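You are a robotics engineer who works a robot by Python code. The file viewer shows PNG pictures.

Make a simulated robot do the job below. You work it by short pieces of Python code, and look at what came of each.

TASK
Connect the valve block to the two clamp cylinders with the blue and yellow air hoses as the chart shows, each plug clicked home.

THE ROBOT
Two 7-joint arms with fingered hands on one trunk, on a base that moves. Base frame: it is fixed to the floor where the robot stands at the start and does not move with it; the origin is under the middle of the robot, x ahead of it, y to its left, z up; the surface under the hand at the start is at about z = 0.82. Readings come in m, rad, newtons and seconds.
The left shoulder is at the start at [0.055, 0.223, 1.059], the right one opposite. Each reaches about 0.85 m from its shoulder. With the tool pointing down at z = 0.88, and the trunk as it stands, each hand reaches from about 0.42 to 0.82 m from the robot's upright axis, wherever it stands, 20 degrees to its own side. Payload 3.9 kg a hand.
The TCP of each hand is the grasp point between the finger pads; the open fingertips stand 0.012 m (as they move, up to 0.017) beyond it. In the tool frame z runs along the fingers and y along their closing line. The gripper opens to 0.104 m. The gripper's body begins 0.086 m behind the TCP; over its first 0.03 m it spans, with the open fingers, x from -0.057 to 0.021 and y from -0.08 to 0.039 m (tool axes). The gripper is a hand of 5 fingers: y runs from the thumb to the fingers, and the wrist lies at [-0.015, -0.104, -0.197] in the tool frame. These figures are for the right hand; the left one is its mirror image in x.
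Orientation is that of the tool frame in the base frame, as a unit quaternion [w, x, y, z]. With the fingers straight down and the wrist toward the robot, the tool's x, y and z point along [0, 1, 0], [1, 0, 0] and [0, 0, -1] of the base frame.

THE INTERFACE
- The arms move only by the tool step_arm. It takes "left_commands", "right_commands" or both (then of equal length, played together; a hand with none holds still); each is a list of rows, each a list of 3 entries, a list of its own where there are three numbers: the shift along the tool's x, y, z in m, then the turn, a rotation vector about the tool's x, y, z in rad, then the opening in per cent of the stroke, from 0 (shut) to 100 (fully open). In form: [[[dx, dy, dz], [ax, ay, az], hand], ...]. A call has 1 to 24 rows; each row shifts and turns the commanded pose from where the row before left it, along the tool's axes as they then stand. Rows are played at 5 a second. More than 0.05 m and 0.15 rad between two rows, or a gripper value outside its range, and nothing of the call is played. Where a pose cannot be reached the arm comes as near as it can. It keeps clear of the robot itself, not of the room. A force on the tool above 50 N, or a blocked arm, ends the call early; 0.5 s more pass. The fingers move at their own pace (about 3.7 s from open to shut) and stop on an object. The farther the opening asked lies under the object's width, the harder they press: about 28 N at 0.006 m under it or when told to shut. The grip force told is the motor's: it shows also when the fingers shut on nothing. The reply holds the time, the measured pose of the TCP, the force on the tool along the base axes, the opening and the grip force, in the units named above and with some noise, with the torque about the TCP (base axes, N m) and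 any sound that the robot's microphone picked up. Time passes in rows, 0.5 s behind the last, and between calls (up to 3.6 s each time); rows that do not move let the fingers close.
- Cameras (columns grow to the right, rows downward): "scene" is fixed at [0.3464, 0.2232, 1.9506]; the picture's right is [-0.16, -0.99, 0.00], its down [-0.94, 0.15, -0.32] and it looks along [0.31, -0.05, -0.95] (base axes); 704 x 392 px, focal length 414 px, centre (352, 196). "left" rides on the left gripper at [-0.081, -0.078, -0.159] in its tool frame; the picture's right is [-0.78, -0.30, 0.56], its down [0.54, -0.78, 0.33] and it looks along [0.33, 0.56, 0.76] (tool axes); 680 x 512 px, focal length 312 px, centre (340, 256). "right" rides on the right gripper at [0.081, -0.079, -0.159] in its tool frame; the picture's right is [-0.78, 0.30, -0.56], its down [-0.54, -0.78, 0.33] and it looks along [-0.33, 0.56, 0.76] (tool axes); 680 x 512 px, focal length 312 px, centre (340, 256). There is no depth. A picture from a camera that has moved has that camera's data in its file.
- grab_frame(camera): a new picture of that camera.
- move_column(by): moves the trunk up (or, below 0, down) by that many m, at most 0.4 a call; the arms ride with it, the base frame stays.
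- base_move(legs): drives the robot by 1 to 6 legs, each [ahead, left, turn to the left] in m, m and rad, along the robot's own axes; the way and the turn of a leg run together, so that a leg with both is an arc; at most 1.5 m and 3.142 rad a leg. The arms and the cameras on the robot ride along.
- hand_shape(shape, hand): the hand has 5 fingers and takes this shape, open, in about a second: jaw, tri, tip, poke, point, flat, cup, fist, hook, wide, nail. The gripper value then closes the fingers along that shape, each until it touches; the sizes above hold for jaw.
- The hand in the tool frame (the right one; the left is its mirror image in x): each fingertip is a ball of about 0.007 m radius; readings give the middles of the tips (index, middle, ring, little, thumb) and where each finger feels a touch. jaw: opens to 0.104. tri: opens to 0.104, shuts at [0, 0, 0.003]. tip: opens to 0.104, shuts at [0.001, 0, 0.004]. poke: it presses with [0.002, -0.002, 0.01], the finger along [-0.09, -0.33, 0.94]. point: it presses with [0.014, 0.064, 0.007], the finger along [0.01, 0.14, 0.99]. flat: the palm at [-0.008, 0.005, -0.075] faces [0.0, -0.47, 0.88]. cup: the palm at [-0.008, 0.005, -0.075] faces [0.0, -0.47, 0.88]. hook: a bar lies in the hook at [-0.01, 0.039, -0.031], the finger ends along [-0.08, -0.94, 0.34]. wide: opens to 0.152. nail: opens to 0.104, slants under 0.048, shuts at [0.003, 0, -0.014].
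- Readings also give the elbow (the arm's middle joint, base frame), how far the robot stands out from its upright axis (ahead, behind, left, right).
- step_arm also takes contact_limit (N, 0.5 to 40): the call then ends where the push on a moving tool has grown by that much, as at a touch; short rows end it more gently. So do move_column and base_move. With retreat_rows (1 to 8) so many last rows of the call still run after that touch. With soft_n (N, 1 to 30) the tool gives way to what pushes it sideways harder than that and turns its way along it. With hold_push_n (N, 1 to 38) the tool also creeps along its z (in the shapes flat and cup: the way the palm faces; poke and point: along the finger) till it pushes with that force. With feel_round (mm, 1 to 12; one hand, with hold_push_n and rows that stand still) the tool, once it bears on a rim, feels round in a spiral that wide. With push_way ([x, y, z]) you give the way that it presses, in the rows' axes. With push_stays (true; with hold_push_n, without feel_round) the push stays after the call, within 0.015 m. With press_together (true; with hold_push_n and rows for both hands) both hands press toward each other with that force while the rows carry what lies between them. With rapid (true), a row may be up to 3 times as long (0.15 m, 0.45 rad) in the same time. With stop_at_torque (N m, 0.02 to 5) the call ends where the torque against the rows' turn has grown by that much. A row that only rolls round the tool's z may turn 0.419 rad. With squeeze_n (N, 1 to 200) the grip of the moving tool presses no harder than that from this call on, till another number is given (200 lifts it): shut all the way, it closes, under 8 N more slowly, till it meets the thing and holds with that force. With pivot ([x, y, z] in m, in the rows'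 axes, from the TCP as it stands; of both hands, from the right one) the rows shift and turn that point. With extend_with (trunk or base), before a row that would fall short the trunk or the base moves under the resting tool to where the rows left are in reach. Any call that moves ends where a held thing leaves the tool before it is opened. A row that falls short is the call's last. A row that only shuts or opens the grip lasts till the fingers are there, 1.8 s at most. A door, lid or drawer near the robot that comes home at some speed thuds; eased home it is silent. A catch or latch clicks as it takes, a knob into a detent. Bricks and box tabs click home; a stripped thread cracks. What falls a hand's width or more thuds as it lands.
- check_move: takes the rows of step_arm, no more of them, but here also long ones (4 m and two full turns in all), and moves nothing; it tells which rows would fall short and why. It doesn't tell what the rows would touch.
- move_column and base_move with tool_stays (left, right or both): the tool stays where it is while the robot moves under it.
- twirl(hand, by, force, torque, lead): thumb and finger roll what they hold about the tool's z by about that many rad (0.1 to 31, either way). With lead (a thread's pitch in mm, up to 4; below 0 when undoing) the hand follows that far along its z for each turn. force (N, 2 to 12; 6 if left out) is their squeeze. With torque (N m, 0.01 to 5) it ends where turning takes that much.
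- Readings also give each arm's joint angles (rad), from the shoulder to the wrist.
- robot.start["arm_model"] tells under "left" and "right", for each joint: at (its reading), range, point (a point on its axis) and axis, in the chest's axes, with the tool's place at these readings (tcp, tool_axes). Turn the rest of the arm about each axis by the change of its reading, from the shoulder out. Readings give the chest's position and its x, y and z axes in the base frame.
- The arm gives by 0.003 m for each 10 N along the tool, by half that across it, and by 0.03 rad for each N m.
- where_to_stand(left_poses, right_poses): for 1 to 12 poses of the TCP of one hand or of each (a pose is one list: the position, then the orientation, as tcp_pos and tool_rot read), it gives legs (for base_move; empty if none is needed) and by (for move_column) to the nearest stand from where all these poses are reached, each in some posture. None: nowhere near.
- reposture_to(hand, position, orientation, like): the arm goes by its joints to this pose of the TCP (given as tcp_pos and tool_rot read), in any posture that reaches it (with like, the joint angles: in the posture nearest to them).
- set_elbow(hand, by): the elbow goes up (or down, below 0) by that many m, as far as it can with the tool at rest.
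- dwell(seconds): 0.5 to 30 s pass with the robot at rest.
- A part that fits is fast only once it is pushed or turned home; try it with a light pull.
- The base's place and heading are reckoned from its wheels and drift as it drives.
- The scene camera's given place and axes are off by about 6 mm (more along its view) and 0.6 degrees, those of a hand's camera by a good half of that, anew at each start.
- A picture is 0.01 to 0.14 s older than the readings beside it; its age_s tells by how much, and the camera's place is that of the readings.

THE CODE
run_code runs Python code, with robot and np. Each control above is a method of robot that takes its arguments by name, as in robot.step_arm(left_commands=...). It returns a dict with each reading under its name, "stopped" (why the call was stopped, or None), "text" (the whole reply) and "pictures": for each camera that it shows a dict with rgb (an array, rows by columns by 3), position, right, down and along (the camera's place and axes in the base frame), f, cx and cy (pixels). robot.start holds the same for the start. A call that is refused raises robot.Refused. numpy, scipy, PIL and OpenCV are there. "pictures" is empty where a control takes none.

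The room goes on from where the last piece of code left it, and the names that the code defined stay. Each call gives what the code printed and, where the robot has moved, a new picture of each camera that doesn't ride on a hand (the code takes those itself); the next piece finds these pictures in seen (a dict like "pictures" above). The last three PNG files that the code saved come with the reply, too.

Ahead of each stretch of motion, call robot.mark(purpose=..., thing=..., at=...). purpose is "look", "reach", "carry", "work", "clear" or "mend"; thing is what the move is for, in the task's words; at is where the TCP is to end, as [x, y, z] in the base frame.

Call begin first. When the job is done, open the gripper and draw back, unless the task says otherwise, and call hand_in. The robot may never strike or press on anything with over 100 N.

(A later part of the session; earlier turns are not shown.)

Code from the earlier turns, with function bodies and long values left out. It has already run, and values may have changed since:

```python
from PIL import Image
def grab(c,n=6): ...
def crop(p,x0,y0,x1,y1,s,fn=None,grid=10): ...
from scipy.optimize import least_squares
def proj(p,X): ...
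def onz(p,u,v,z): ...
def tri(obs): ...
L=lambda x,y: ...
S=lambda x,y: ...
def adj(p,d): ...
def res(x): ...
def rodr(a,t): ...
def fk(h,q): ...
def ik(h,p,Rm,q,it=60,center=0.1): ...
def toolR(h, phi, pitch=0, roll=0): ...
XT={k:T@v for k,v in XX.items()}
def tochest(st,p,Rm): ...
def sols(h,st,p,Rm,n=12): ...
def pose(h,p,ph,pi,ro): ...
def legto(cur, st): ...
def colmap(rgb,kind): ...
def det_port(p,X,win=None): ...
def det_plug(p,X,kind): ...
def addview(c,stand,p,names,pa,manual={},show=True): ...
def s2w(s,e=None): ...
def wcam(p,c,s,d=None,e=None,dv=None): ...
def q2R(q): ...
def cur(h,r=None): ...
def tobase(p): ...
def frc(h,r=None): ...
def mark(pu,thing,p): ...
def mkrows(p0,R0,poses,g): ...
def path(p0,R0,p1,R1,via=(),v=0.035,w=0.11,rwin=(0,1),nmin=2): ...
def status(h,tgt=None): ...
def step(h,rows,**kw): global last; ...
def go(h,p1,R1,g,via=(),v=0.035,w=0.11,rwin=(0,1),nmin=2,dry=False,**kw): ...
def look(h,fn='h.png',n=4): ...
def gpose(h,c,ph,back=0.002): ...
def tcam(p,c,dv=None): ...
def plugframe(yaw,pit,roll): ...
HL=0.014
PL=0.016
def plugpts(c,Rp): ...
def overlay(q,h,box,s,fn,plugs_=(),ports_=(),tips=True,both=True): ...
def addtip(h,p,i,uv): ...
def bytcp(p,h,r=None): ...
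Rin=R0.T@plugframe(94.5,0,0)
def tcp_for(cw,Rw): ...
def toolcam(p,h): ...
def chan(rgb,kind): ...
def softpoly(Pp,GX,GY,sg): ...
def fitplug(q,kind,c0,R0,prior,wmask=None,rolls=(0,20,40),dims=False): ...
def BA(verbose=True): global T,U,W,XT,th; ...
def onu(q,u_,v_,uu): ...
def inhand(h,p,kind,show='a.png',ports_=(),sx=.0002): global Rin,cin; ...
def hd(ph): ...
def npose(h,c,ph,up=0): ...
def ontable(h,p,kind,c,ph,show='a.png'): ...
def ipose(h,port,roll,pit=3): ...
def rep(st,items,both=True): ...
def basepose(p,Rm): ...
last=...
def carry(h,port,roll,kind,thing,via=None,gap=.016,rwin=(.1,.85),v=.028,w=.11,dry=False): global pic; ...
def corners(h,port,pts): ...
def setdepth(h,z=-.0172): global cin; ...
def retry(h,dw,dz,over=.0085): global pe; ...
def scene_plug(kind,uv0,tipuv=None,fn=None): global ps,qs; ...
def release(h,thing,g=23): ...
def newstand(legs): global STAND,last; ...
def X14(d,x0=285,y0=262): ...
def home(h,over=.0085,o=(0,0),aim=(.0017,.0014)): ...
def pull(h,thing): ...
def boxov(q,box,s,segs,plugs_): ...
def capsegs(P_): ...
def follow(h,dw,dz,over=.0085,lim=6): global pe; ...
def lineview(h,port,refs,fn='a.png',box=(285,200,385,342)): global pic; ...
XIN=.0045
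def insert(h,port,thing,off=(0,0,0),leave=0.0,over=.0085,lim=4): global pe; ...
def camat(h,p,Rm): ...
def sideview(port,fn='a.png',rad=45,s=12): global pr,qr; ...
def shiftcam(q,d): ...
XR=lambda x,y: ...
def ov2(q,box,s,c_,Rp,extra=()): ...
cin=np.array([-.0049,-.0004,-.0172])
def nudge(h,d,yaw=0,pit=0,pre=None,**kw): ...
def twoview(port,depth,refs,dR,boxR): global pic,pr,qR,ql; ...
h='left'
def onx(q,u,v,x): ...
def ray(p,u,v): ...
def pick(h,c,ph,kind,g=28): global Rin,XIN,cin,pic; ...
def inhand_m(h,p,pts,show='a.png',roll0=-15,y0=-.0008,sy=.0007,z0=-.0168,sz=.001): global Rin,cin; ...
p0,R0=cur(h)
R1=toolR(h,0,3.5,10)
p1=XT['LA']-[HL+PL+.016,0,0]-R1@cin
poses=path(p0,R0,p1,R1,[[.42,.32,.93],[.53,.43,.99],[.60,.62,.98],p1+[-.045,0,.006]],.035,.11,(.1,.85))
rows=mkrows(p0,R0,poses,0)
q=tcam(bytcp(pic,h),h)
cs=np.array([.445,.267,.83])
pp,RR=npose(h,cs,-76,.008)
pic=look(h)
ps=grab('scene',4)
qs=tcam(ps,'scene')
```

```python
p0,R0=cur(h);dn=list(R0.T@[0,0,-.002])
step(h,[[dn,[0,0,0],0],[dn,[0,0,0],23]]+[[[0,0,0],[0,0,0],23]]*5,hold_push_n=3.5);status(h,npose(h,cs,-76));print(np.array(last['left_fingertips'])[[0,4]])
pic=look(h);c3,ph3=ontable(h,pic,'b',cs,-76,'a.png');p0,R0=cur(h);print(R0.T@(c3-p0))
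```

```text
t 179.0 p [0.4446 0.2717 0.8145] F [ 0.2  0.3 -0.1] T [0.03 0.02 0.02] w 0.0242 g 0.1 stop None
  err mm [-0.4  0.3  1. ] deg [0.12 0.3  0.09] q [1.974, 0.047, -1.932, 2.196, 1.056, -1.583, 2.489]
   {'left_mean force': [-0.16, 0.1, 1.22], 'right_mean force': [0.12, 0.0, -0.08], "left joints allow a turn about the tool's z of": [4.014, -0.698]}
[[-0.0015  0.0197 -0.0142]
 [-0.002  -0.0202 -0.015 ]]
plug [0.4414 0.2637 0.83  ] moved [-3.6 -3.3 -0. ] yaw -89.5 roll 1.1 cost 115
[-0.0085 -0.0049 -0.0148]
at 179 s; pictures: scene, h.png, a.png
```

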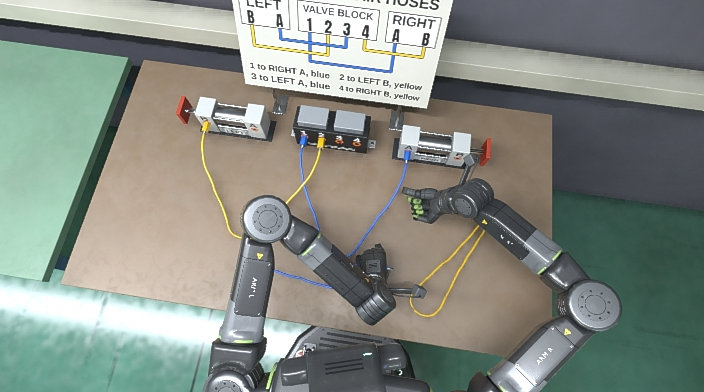

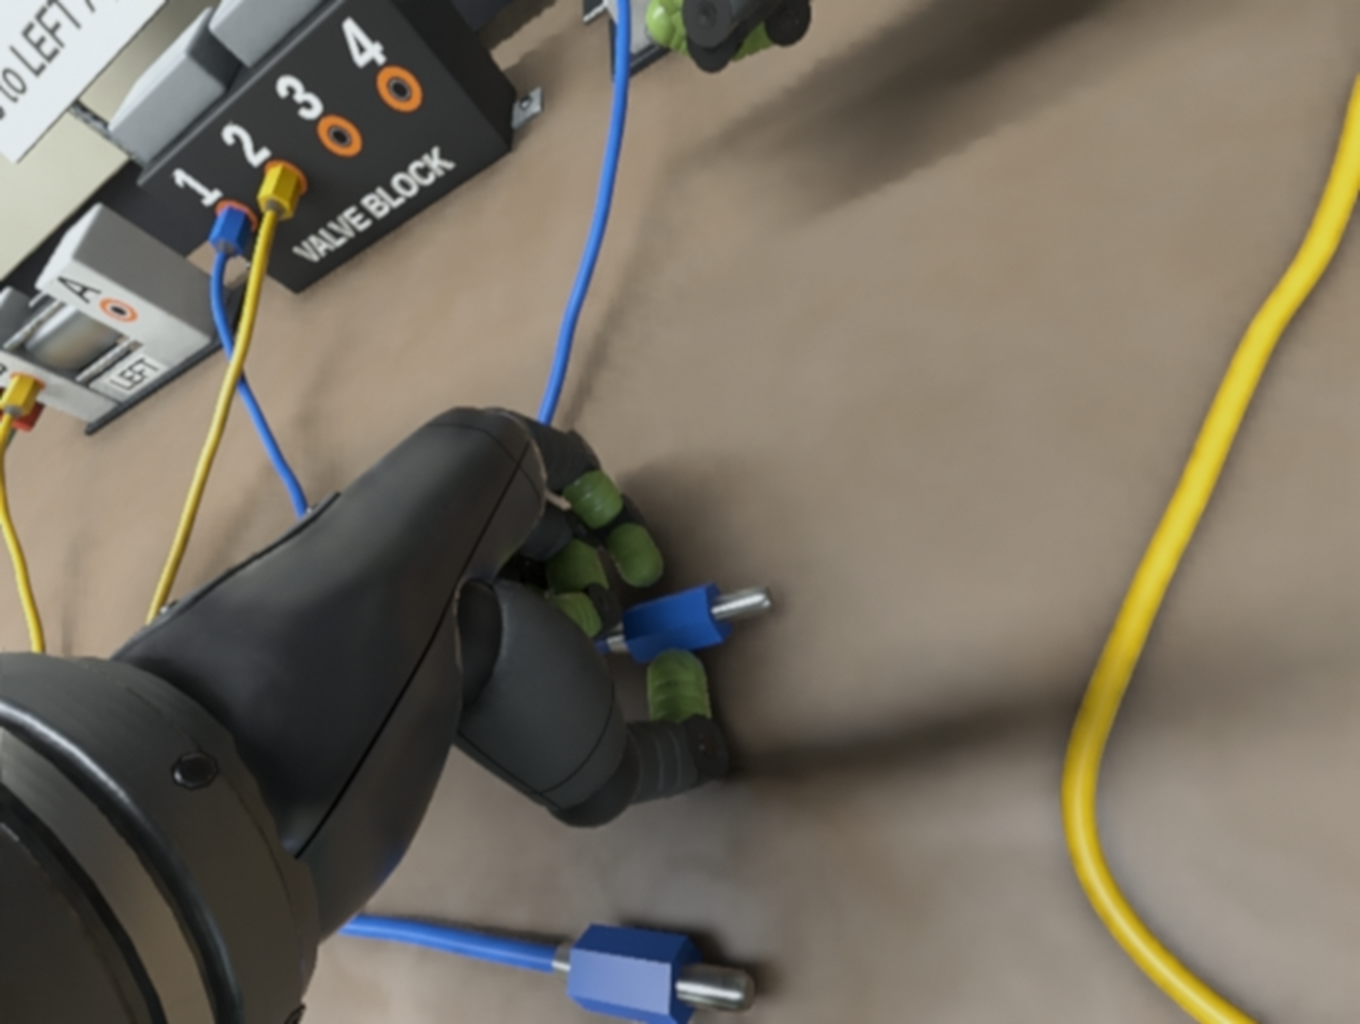

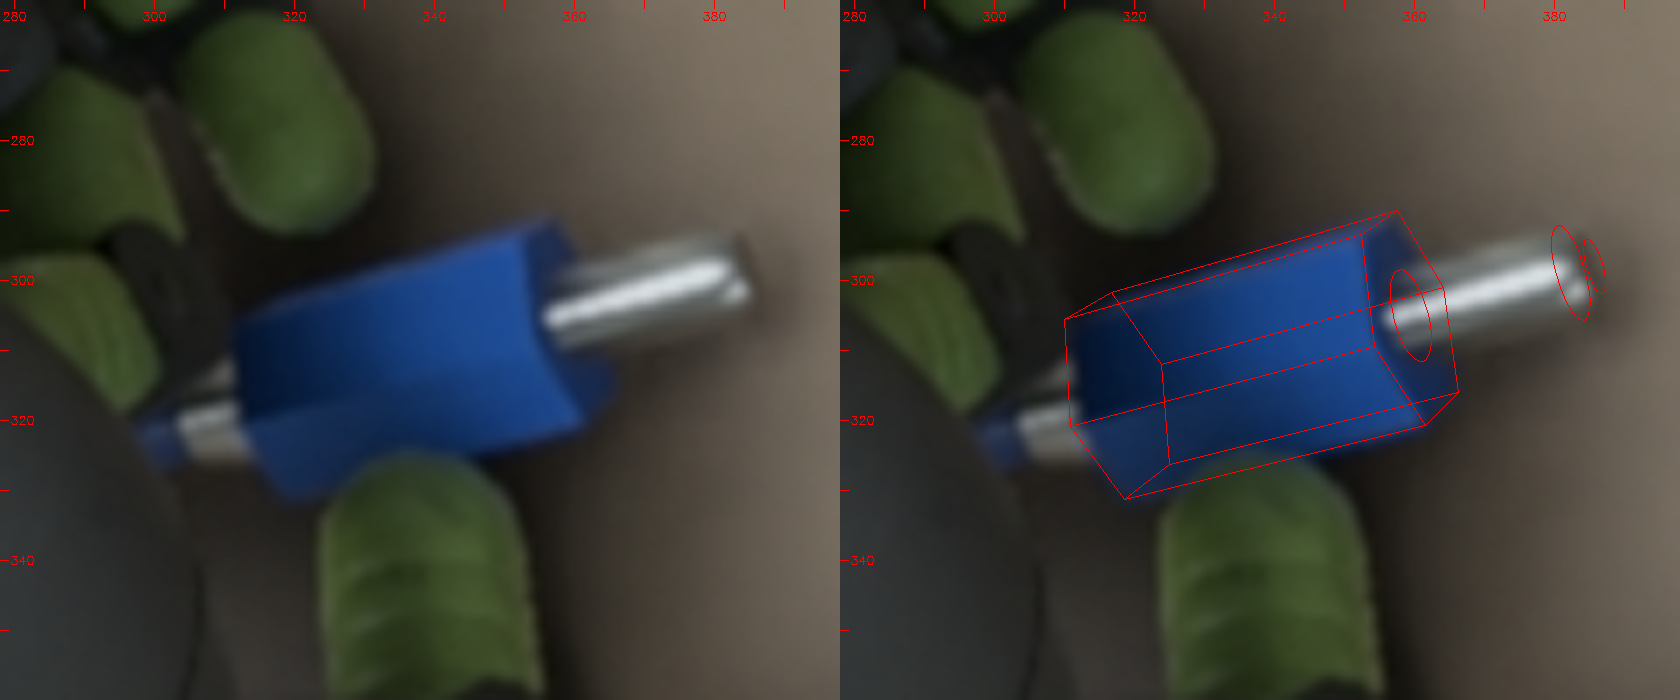

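```python
o=tcam(bytcp(pic,h),h)['position'];c3=o+(c3-o)*(.8275-o[2])/(c3[2]-o[2]);print(c3)
p0,R0=cur(h);p1,R1=npose(h,c3,ph3+1.5,.0005)
rows=mkrows(p0,R0,path(p0,R0,p1,R1,w=.13),23);print(len(rows))
step(h,rows);status(h,(p1,R1))
step(h,[[[0,0,0],[0,0,0],23]]*4,hold_push_n=4);status(h,(p1,R1))
pic=look(h);c3b,ph3b=ontable(h,pic,'b',c3*[1,1,0]+[0,0,.83],ph3,'a.png');p0,R0=cur(h);print(R0.T@(c3b-p0))
```

```text
[0.4423 0.265  0.8275]
4
t 180.4 p [0.443  0.2688 0.8161] F [0.  0.2 0.5] T [0.03 0.02 0.02] w 0.0241 g 0.1 stop None
  err mm [-0.2 -0.5  2.1] deg [ 0.13 -0.23 -0.49] q [1.99, 0.112, -1.96, 2.251, 0.944, -1.461, 2.32]
   {"left joints allow a turn about the tool's z of": [3.84, -1.047]}
t 181.7 p [0.4444 0.2688 0.8122] F [-0.9  0.8  3.4] T [-0.01  0.06 -0.02] w 0.0241 g 0.0 stop None
  err mm [ 1.1 -0.5 -1.8] deg [ 0.1  -0.07 -0.5 ] q [1.981, 0.11, -1.965, 2.246, 0.935, -1.459, 2.32]
   {'left_mean force': [0.04, 0.11, 2.72], 'left_touch': [None, [0.0085, 0.0038, -0.0239], None, None, [0.0022, -0.0228, -0.0085]], 'right_mean force': [0.01, -0.3, 0.05], "left joints allow a turn about the tool's z of": [3.84, -1.047]}
plug [0.442  0.2639 0.83  ] moved [-0.3 -1.2 -0. ] yaw -89.7 roll -1.3 cost 110
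[-0.0067 -0.0022 -0.0172]
at 182 s; pictures: scene, h.png, a.png
```

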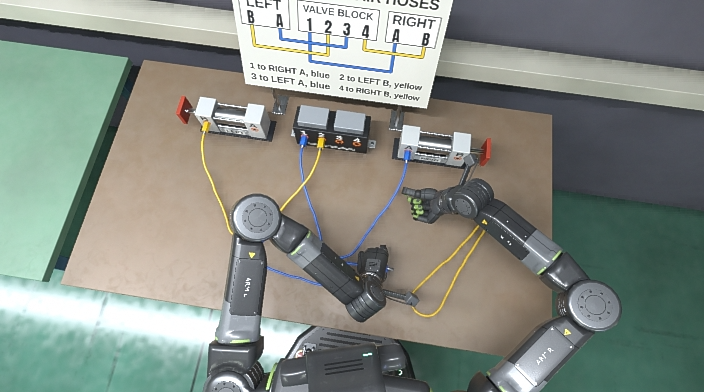

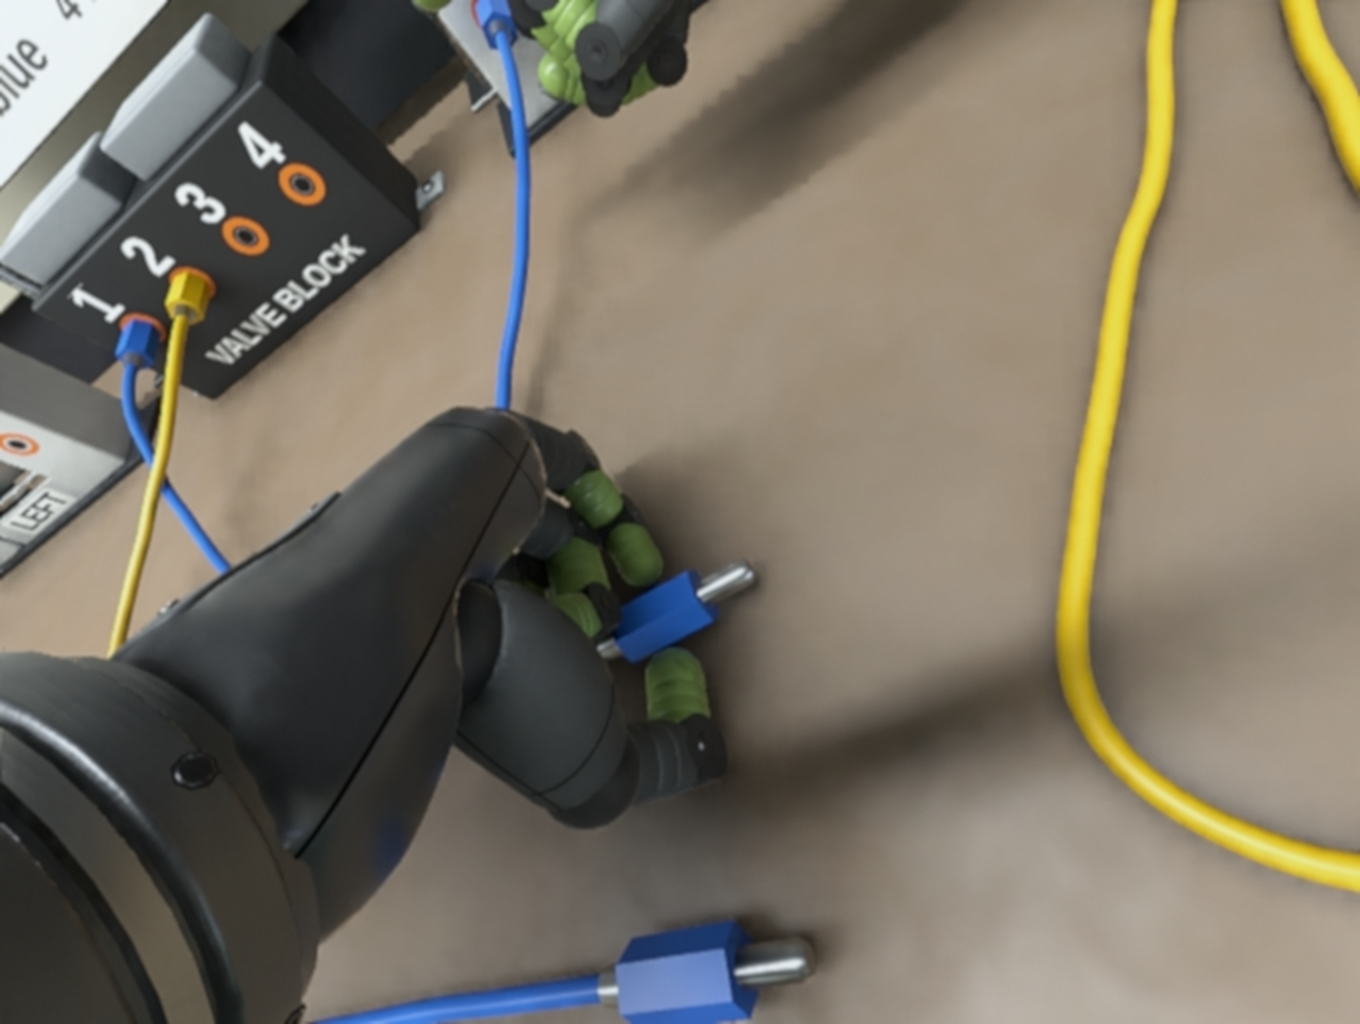

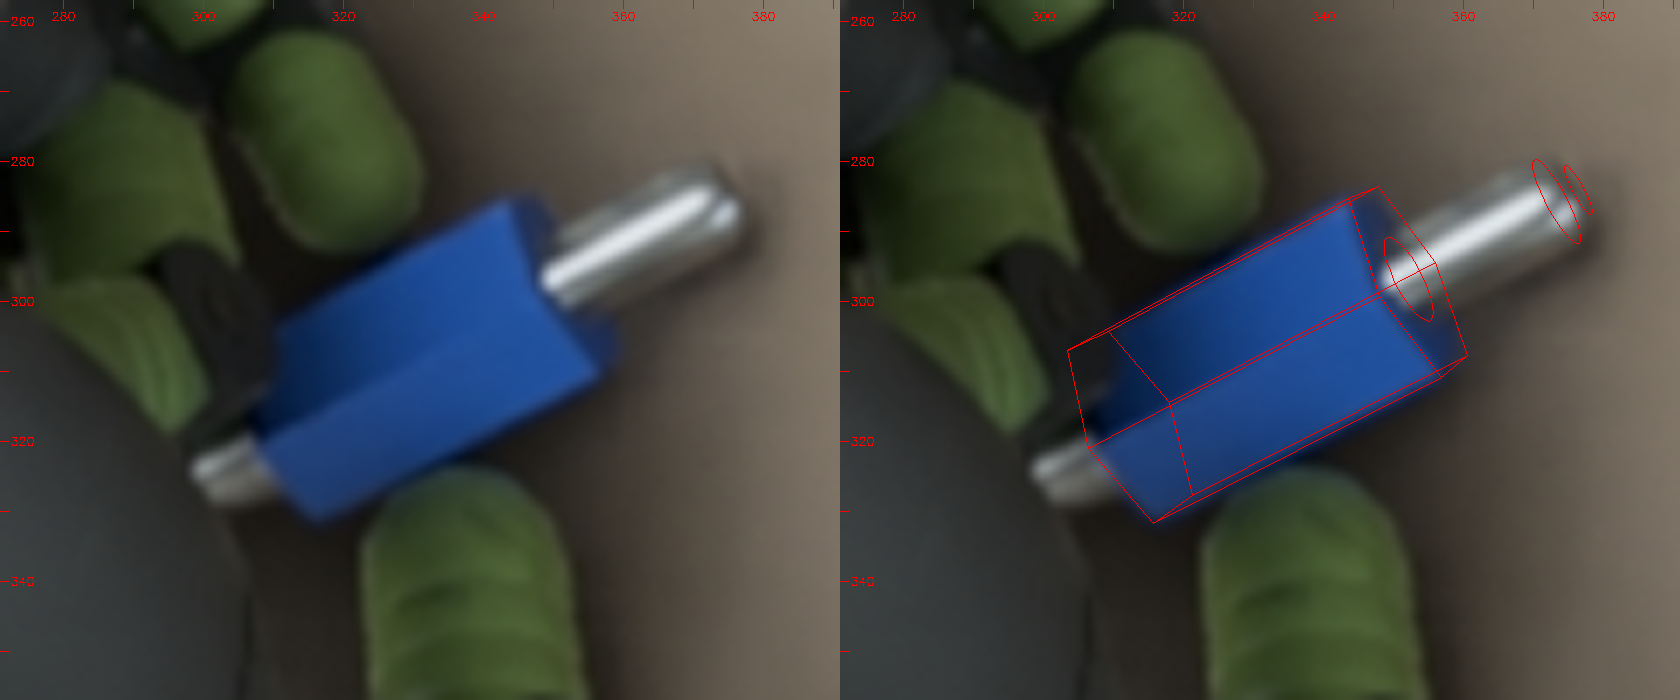

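```python
step(h,[[[0,0,0],[0,0,0],0]],hold_push_n=4,squeeze_n=5);status(h,(p1,R1));print(np.array(last[h+'_fingertips'])[[0,4]])
XIN=.0058;pic=grab(h,6);inhand(h,pic,'b')
```

```text
t 183.9 p [0.4441 0.2688 0.8117] F [-1.9  0.2  6.1] T [-0.01  0.01  0.02] w 0.0134 g 5.5 stop None
  err mm [ 0.8 -0.5 -2.3] deg [ 0.1  -0.07 -0.5 ] q [1.979, 0.11, -1.967, 2.246, 0.932, -1.461, 2.321]
   {'left_touch': [[-0.003, 0.0098, -0.0139], None, None, None, [-0.0021, -0.0122, -0.0127]], "left joints allow a turn about the tool's z of": [3.84, -1.047]}
[[-0.0045  0.0126 -0.0134]
 [-0.0031 -0.0153 -0.0164]]
cin [-0.0059 -0.0007 -0.0165] yaw,pitch,roll in hand [ 1.  -7.7  4.3] cost 47
  centre [0.4432 0.2645 0.8287] tip [0.4445 0.2346 0.8278] yaw,pitch [-87.5  -1.8]
at 184 s; pictures: scene, a.png
```

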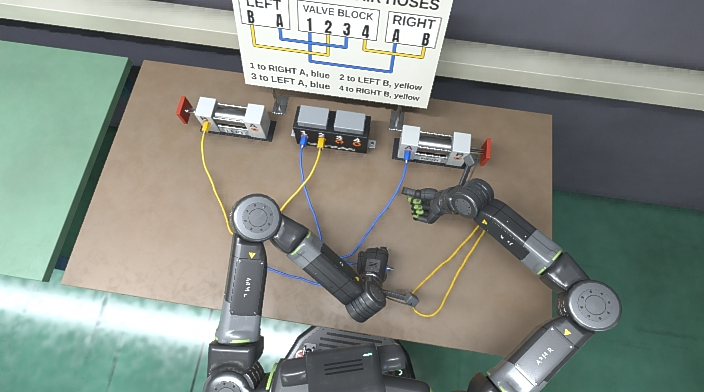

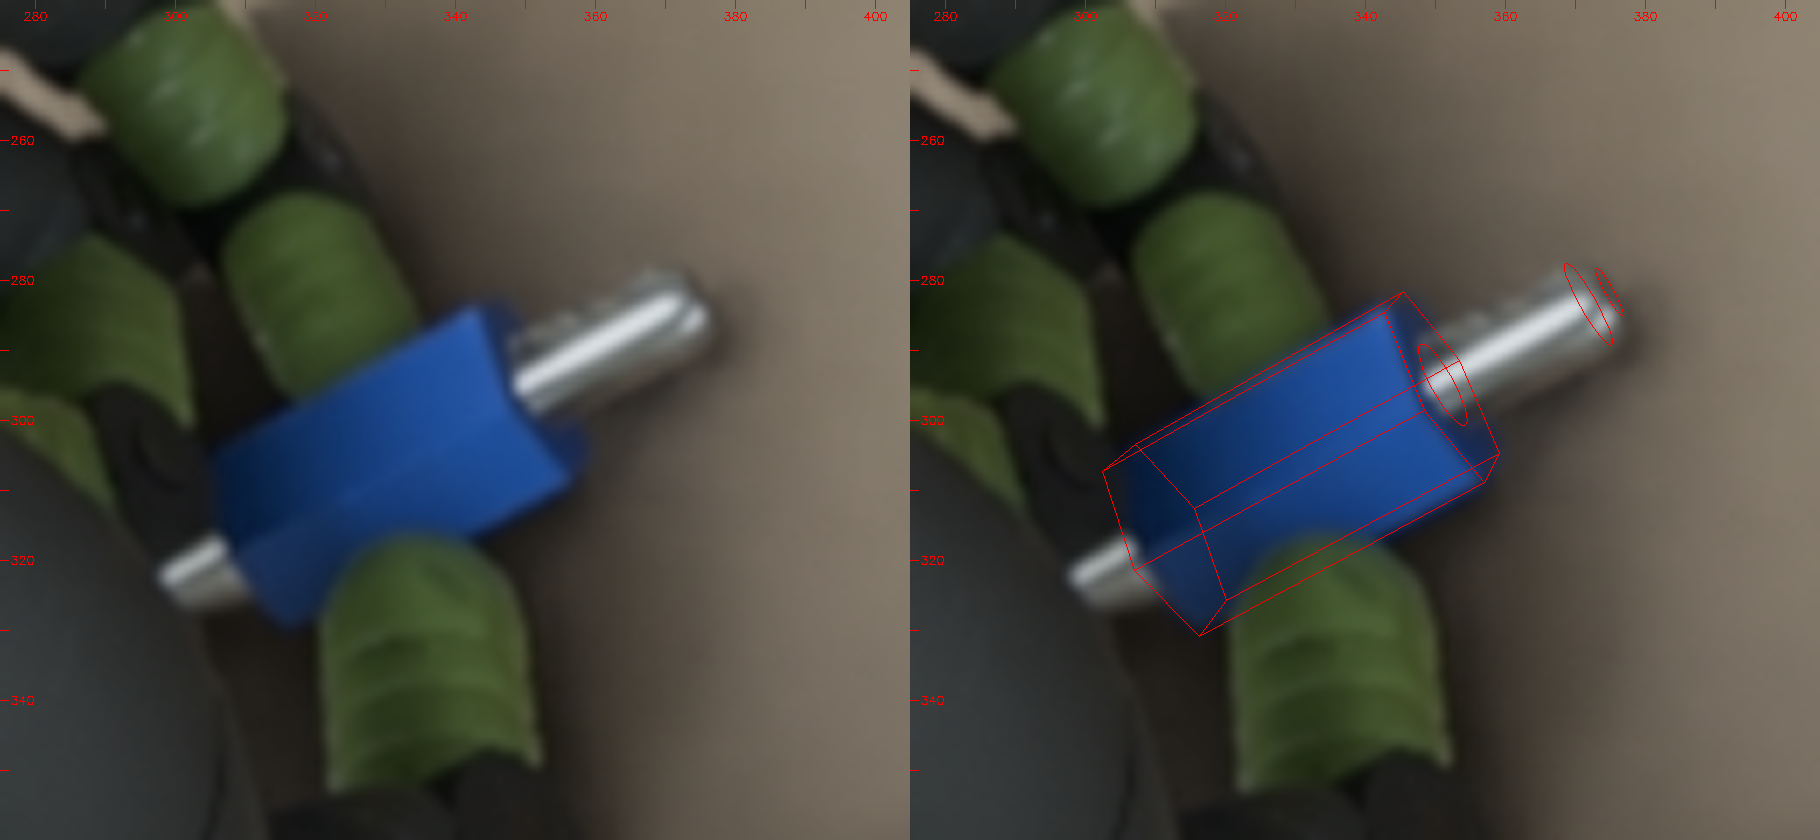

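```python
p0,R0=cur(h)
ok=carry(h,'LA',10,'b','second blue hose plug to LEFT A',via=[p0+[0,.012,.10],[.53,.345,.975],[.64,.45,.985],[.67,.58,.97],[.66,.68,.905]],rwin=(.12,.75),v=.034)
if ok:
    print(np.array(last[h+'_fingertips'])[[0,4]]);pic=grab(h,8);pg=dict(pic);pg['rgb']=(255*(pic['rgb']/255.)**.6).astype(np.uint8);crop(pg,285,262,395,342,14,'b.png')
```

```text
25 every row is in reach
at 184 s; pictures: scene
```

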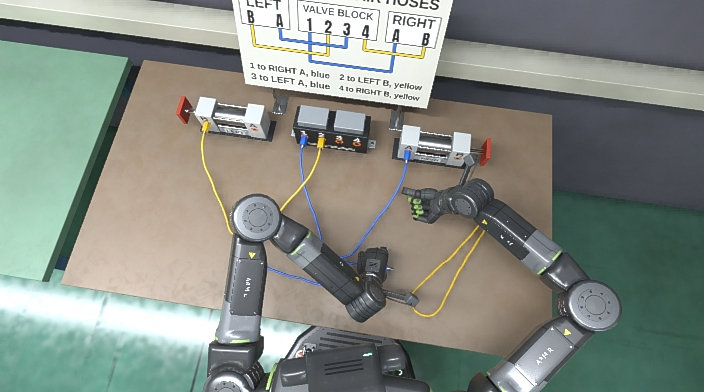

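```python
ok=carry(h,'LA',10,'b','second blue hose plug to LEFT A',via=[p0+[0,.012,.10],[.53,.345,.97],[.63,.45,.98],[.66,.58,.965],[.66,.68,.905]],rwin=(.12,.8),v=.034,w=.12)
if ok:
    print(np.array(last[h+'_fingertips'])[[0,4]]);pic=grab(h,8);pg=dict(pic);pg['rgb']=(255*(pic['rgb']/255.)**.6).astype(np.uint8);crop(pg,285,262,395,342,14,'b.png')
```

```text
23 every row is in reach
t 189.7 p [0.7156 0.6784 0.8623] F [0.6 0.3 0.4] T [ 0.01  0.   -0.02] w 0.0101 g 14.1 stop None
  err mm [-2.6  0.9 -0.8] deg [-0.21 -0.18  0.21] q [1.958, 0.621, -1.99, 1.086, 1.422, -1.559, 2.035]
   {'left_touch': [[-0.0031, 0.0069, -0.0146], None, None, None, [-0.0026, -0.0087, -0.0145]], "left joints allow a turn about the tool's z of": [2.793, -0.524]}
cin [-0.0059 -0.0007 -0.0167] yaw,pitch,roll in hand [10.8 -7.3 15.9] cost 56
  centre [0.7204 0.6808 0.8792] tip [0.7498 0.686  0.8763] yaw,pitch [10.1 -5.6]
port [0.7691 0.6806 0.8806]
[[-0.0023  0.0112 -0.0137]
 [-0.0022 -0.0138 -0.0156]]
at 190 s; pictures: scene, h.png, a.png, b.png
```

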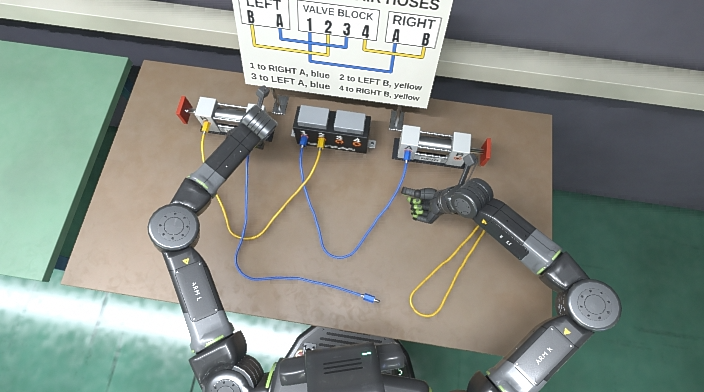

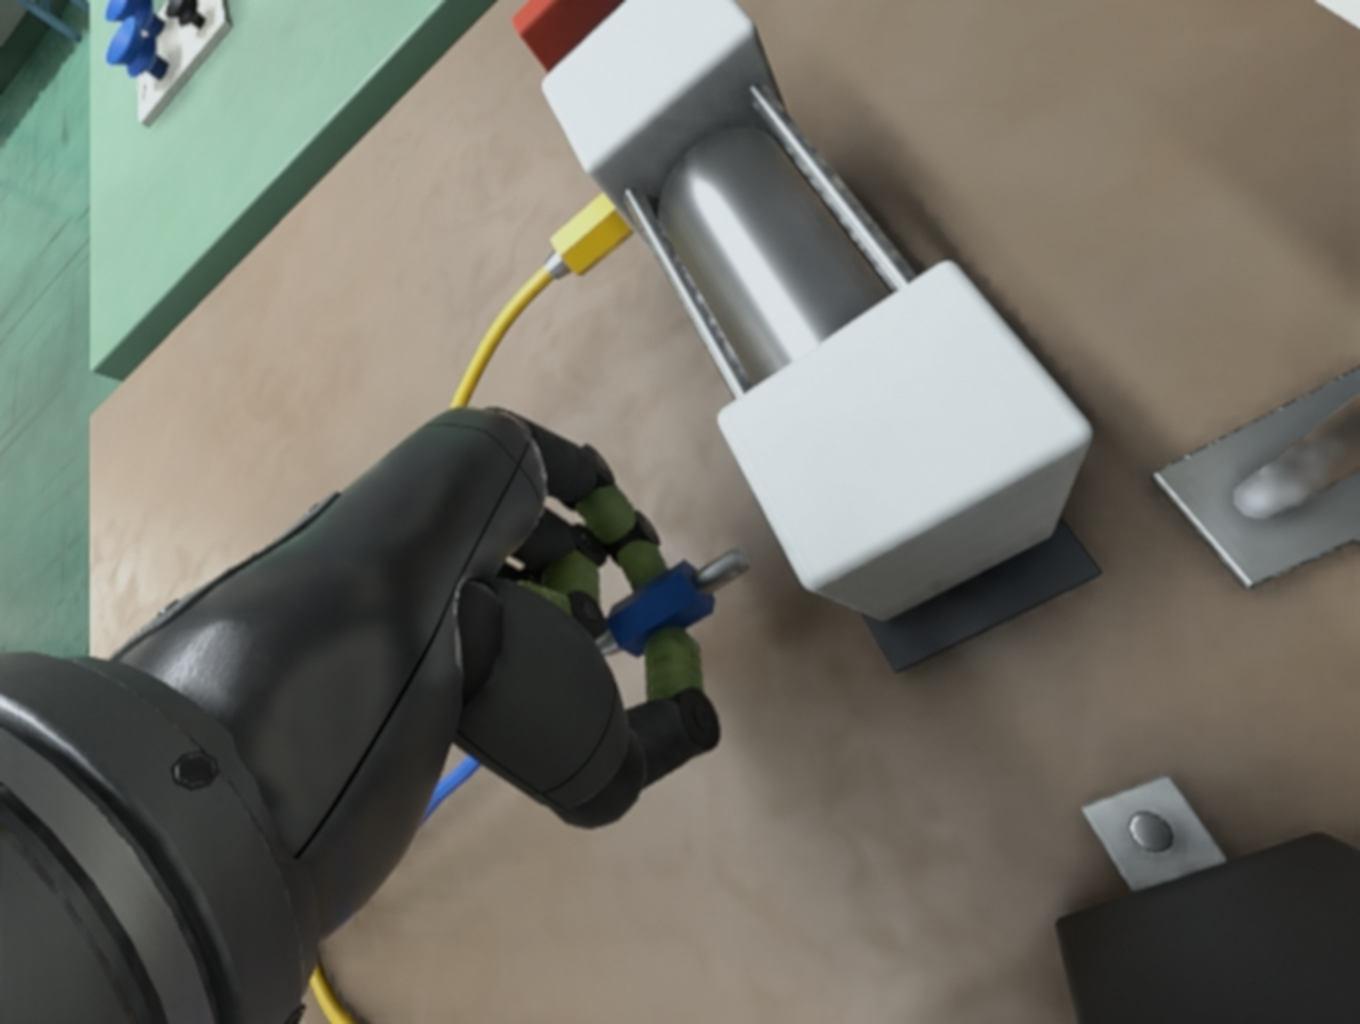

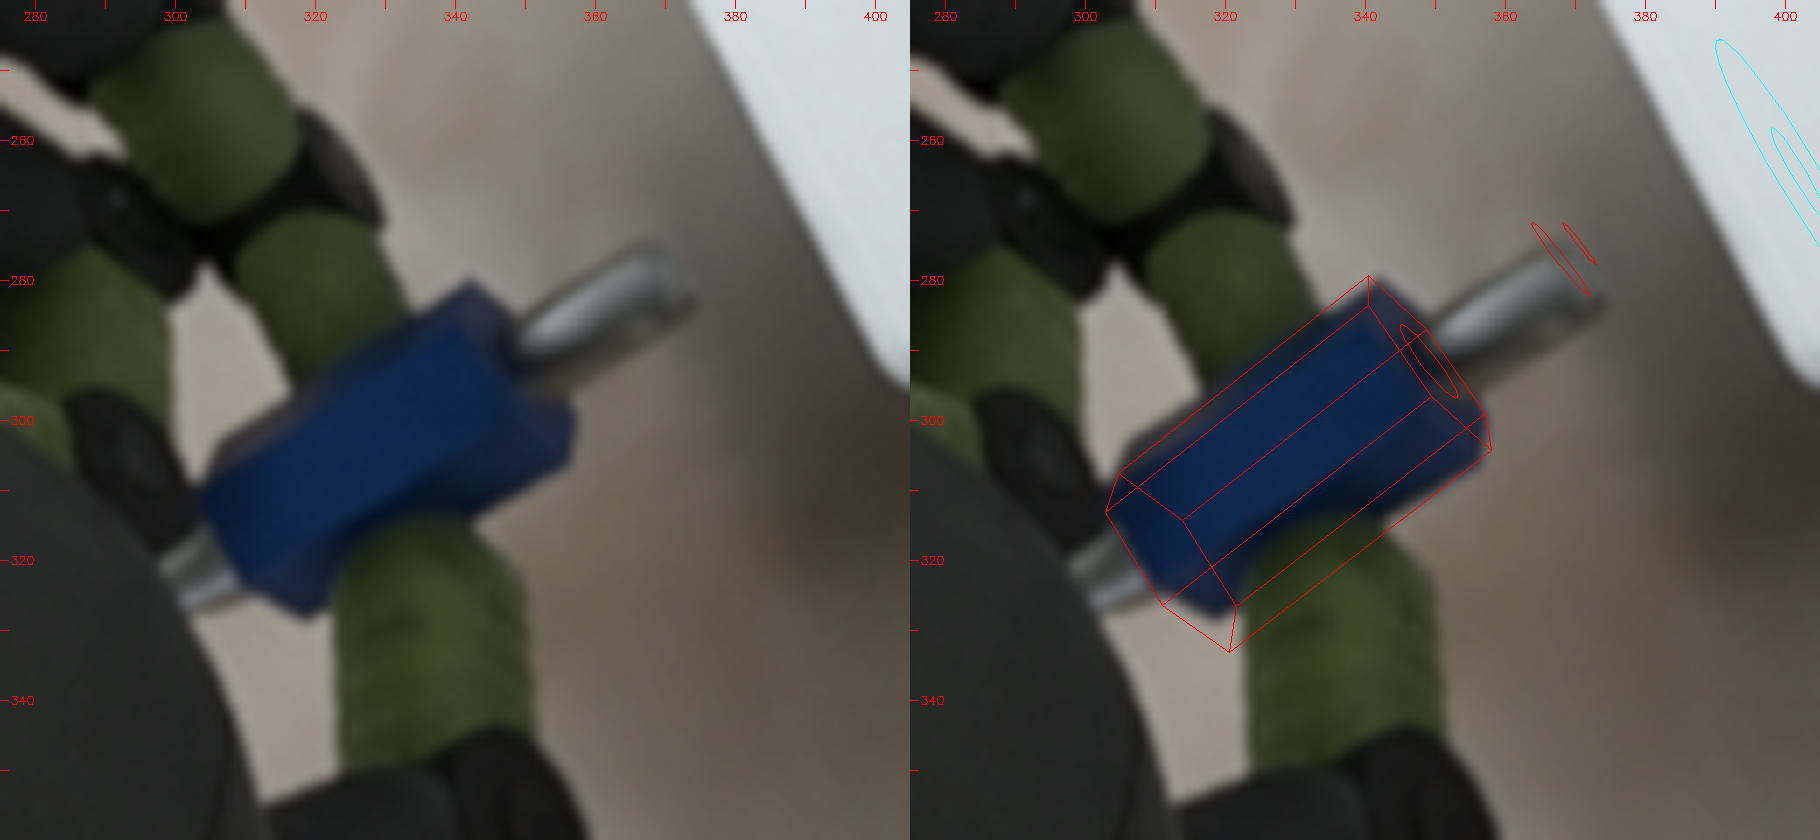

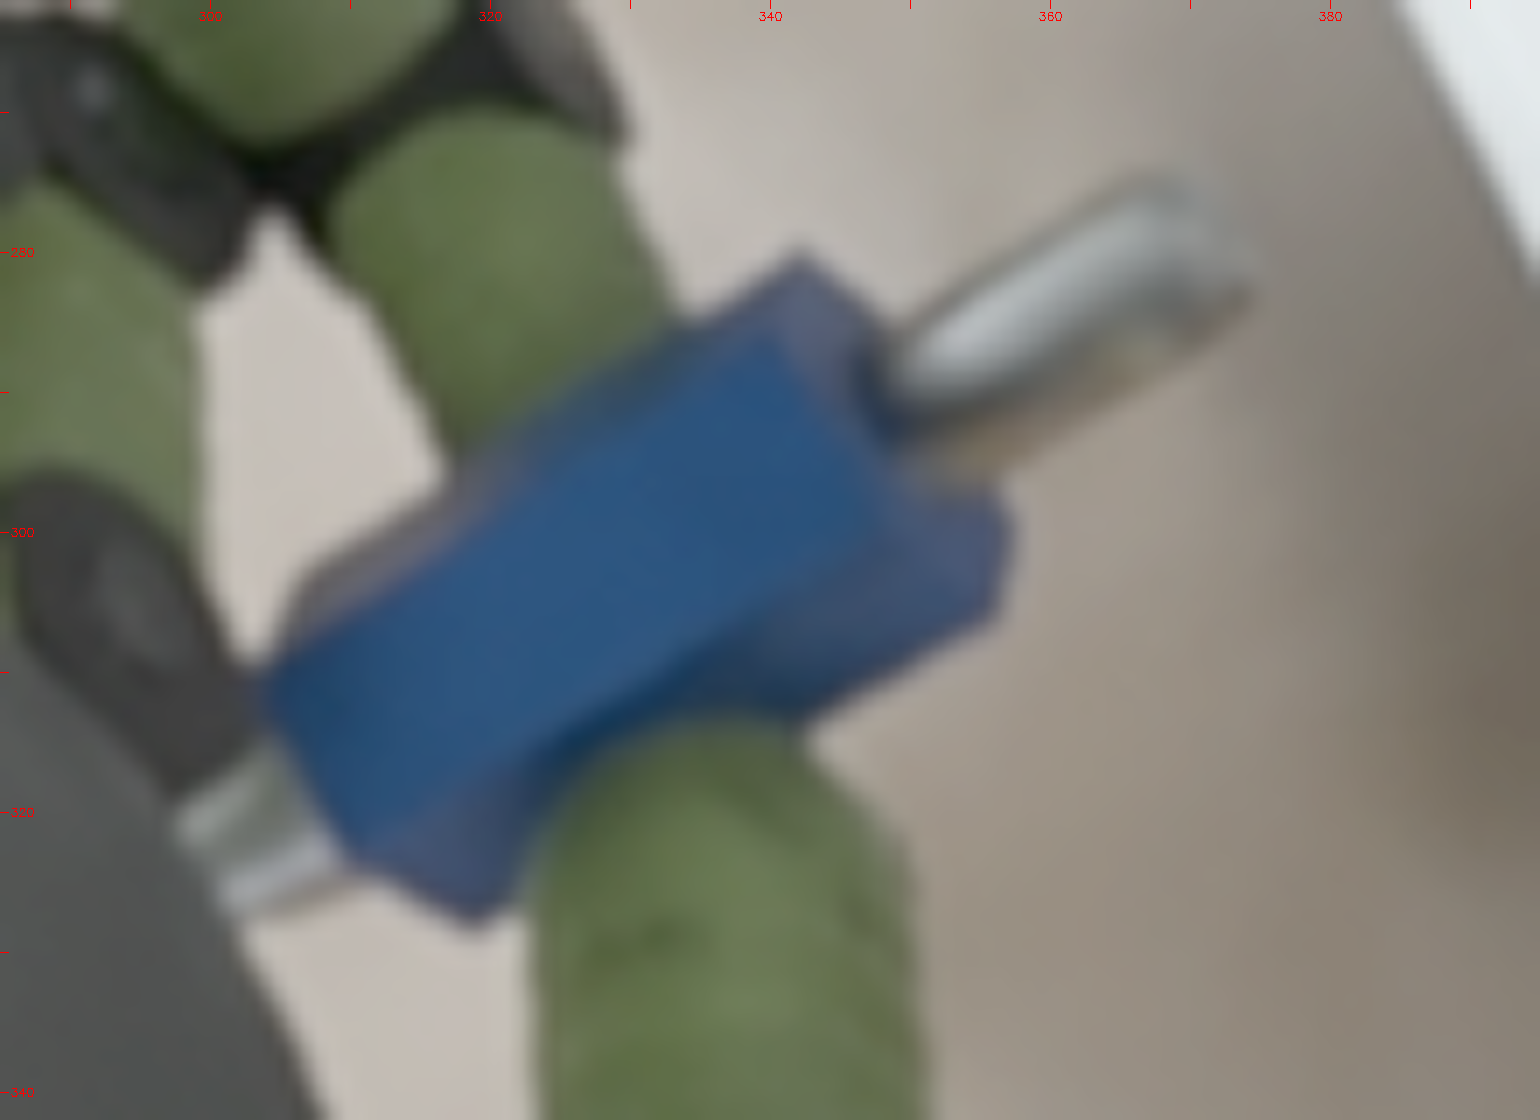

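```python
inhand_m(h,pic,X14(dict(A=(803,243),B=(770,335),C=(880,520),D=(998,623),E=(1022,525),a=(302,571),b=(256,682),c=(352,850),d=(475,937),tip=(1226,226))),show='c.png',roll0=-20)
corners(h,'LA',[(716,414,.038),(808,592,.038),(948,258,.038),(1095,433,.038)])
corners(h,'LB',[(540,88,.038),(592,177,.038)])
q=tcam(bytcp(pic,h),h)
def capl(k):
    P=XT[k];c=[P+[a,b,.038] for a,b in [(0,.023),(0,-.023),(.06,-.023),(.06,.023)]]
    return [[c[i],c[(i+1)%4]] for i in range(4)]+[[c[1],c[1]-[0,0,.09]],[c[2],c[2]-[0,0,.09]]]
p0,R0=cur(h);cc=p0+R0@cin
Image.fromarray(boxov(q,(250,0,570,350),4,capl('LA')+capl('LB'),[(XT['LB']-[.0142,0,0],plugframe(0,0,0)),(np.array([cc[0],*XT['LA'][1:]]),plugframe(0,0,13))])).save('b.png')
sideview('LA','a.png',rad=35,s=14)
```

```text
cin [-0.0059  0.0005 -0.016 ] ypr [ 1.4 -1.7 16.6] sd [0.3 0.3 0.6 0.5 0.8 1. ] cost 13.1
  centre [0.7205 0.6819 0.8783] tip [0.7504 0.6828 0.8792] yaw,pitch [1.9 1.7]
[array([ 0.2, 22.7, 38. ]), array([  0.1, -24. ,  38. ]), array([58.1, 23.1, 38. ]), array([ 58.4, -23.4,  38. ])]
[array([ 0.8, 21.9, 38. ]), array([  0.5, -25.3,  38. ]), array([59.3, 22.3, 38. ]), array([ 59.6, -24.7,  38. ])]
[array([-1.5, 20.9, 38. ]), array([  0.1, -27.5,  38. ])]
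[array([-0.9, 21.6, 38. ]), array([  0.7, -27.3,  38. ])]
origin 47 395 14 {'2': array([ 90. , 375.7]), '3': array([ 94.8, 349.7]), '4': array([100.6, 318.3]), 'LA': array([ 76.8, 445.5])}
at 190 s; pictures: c.png, b.png, a.png
```

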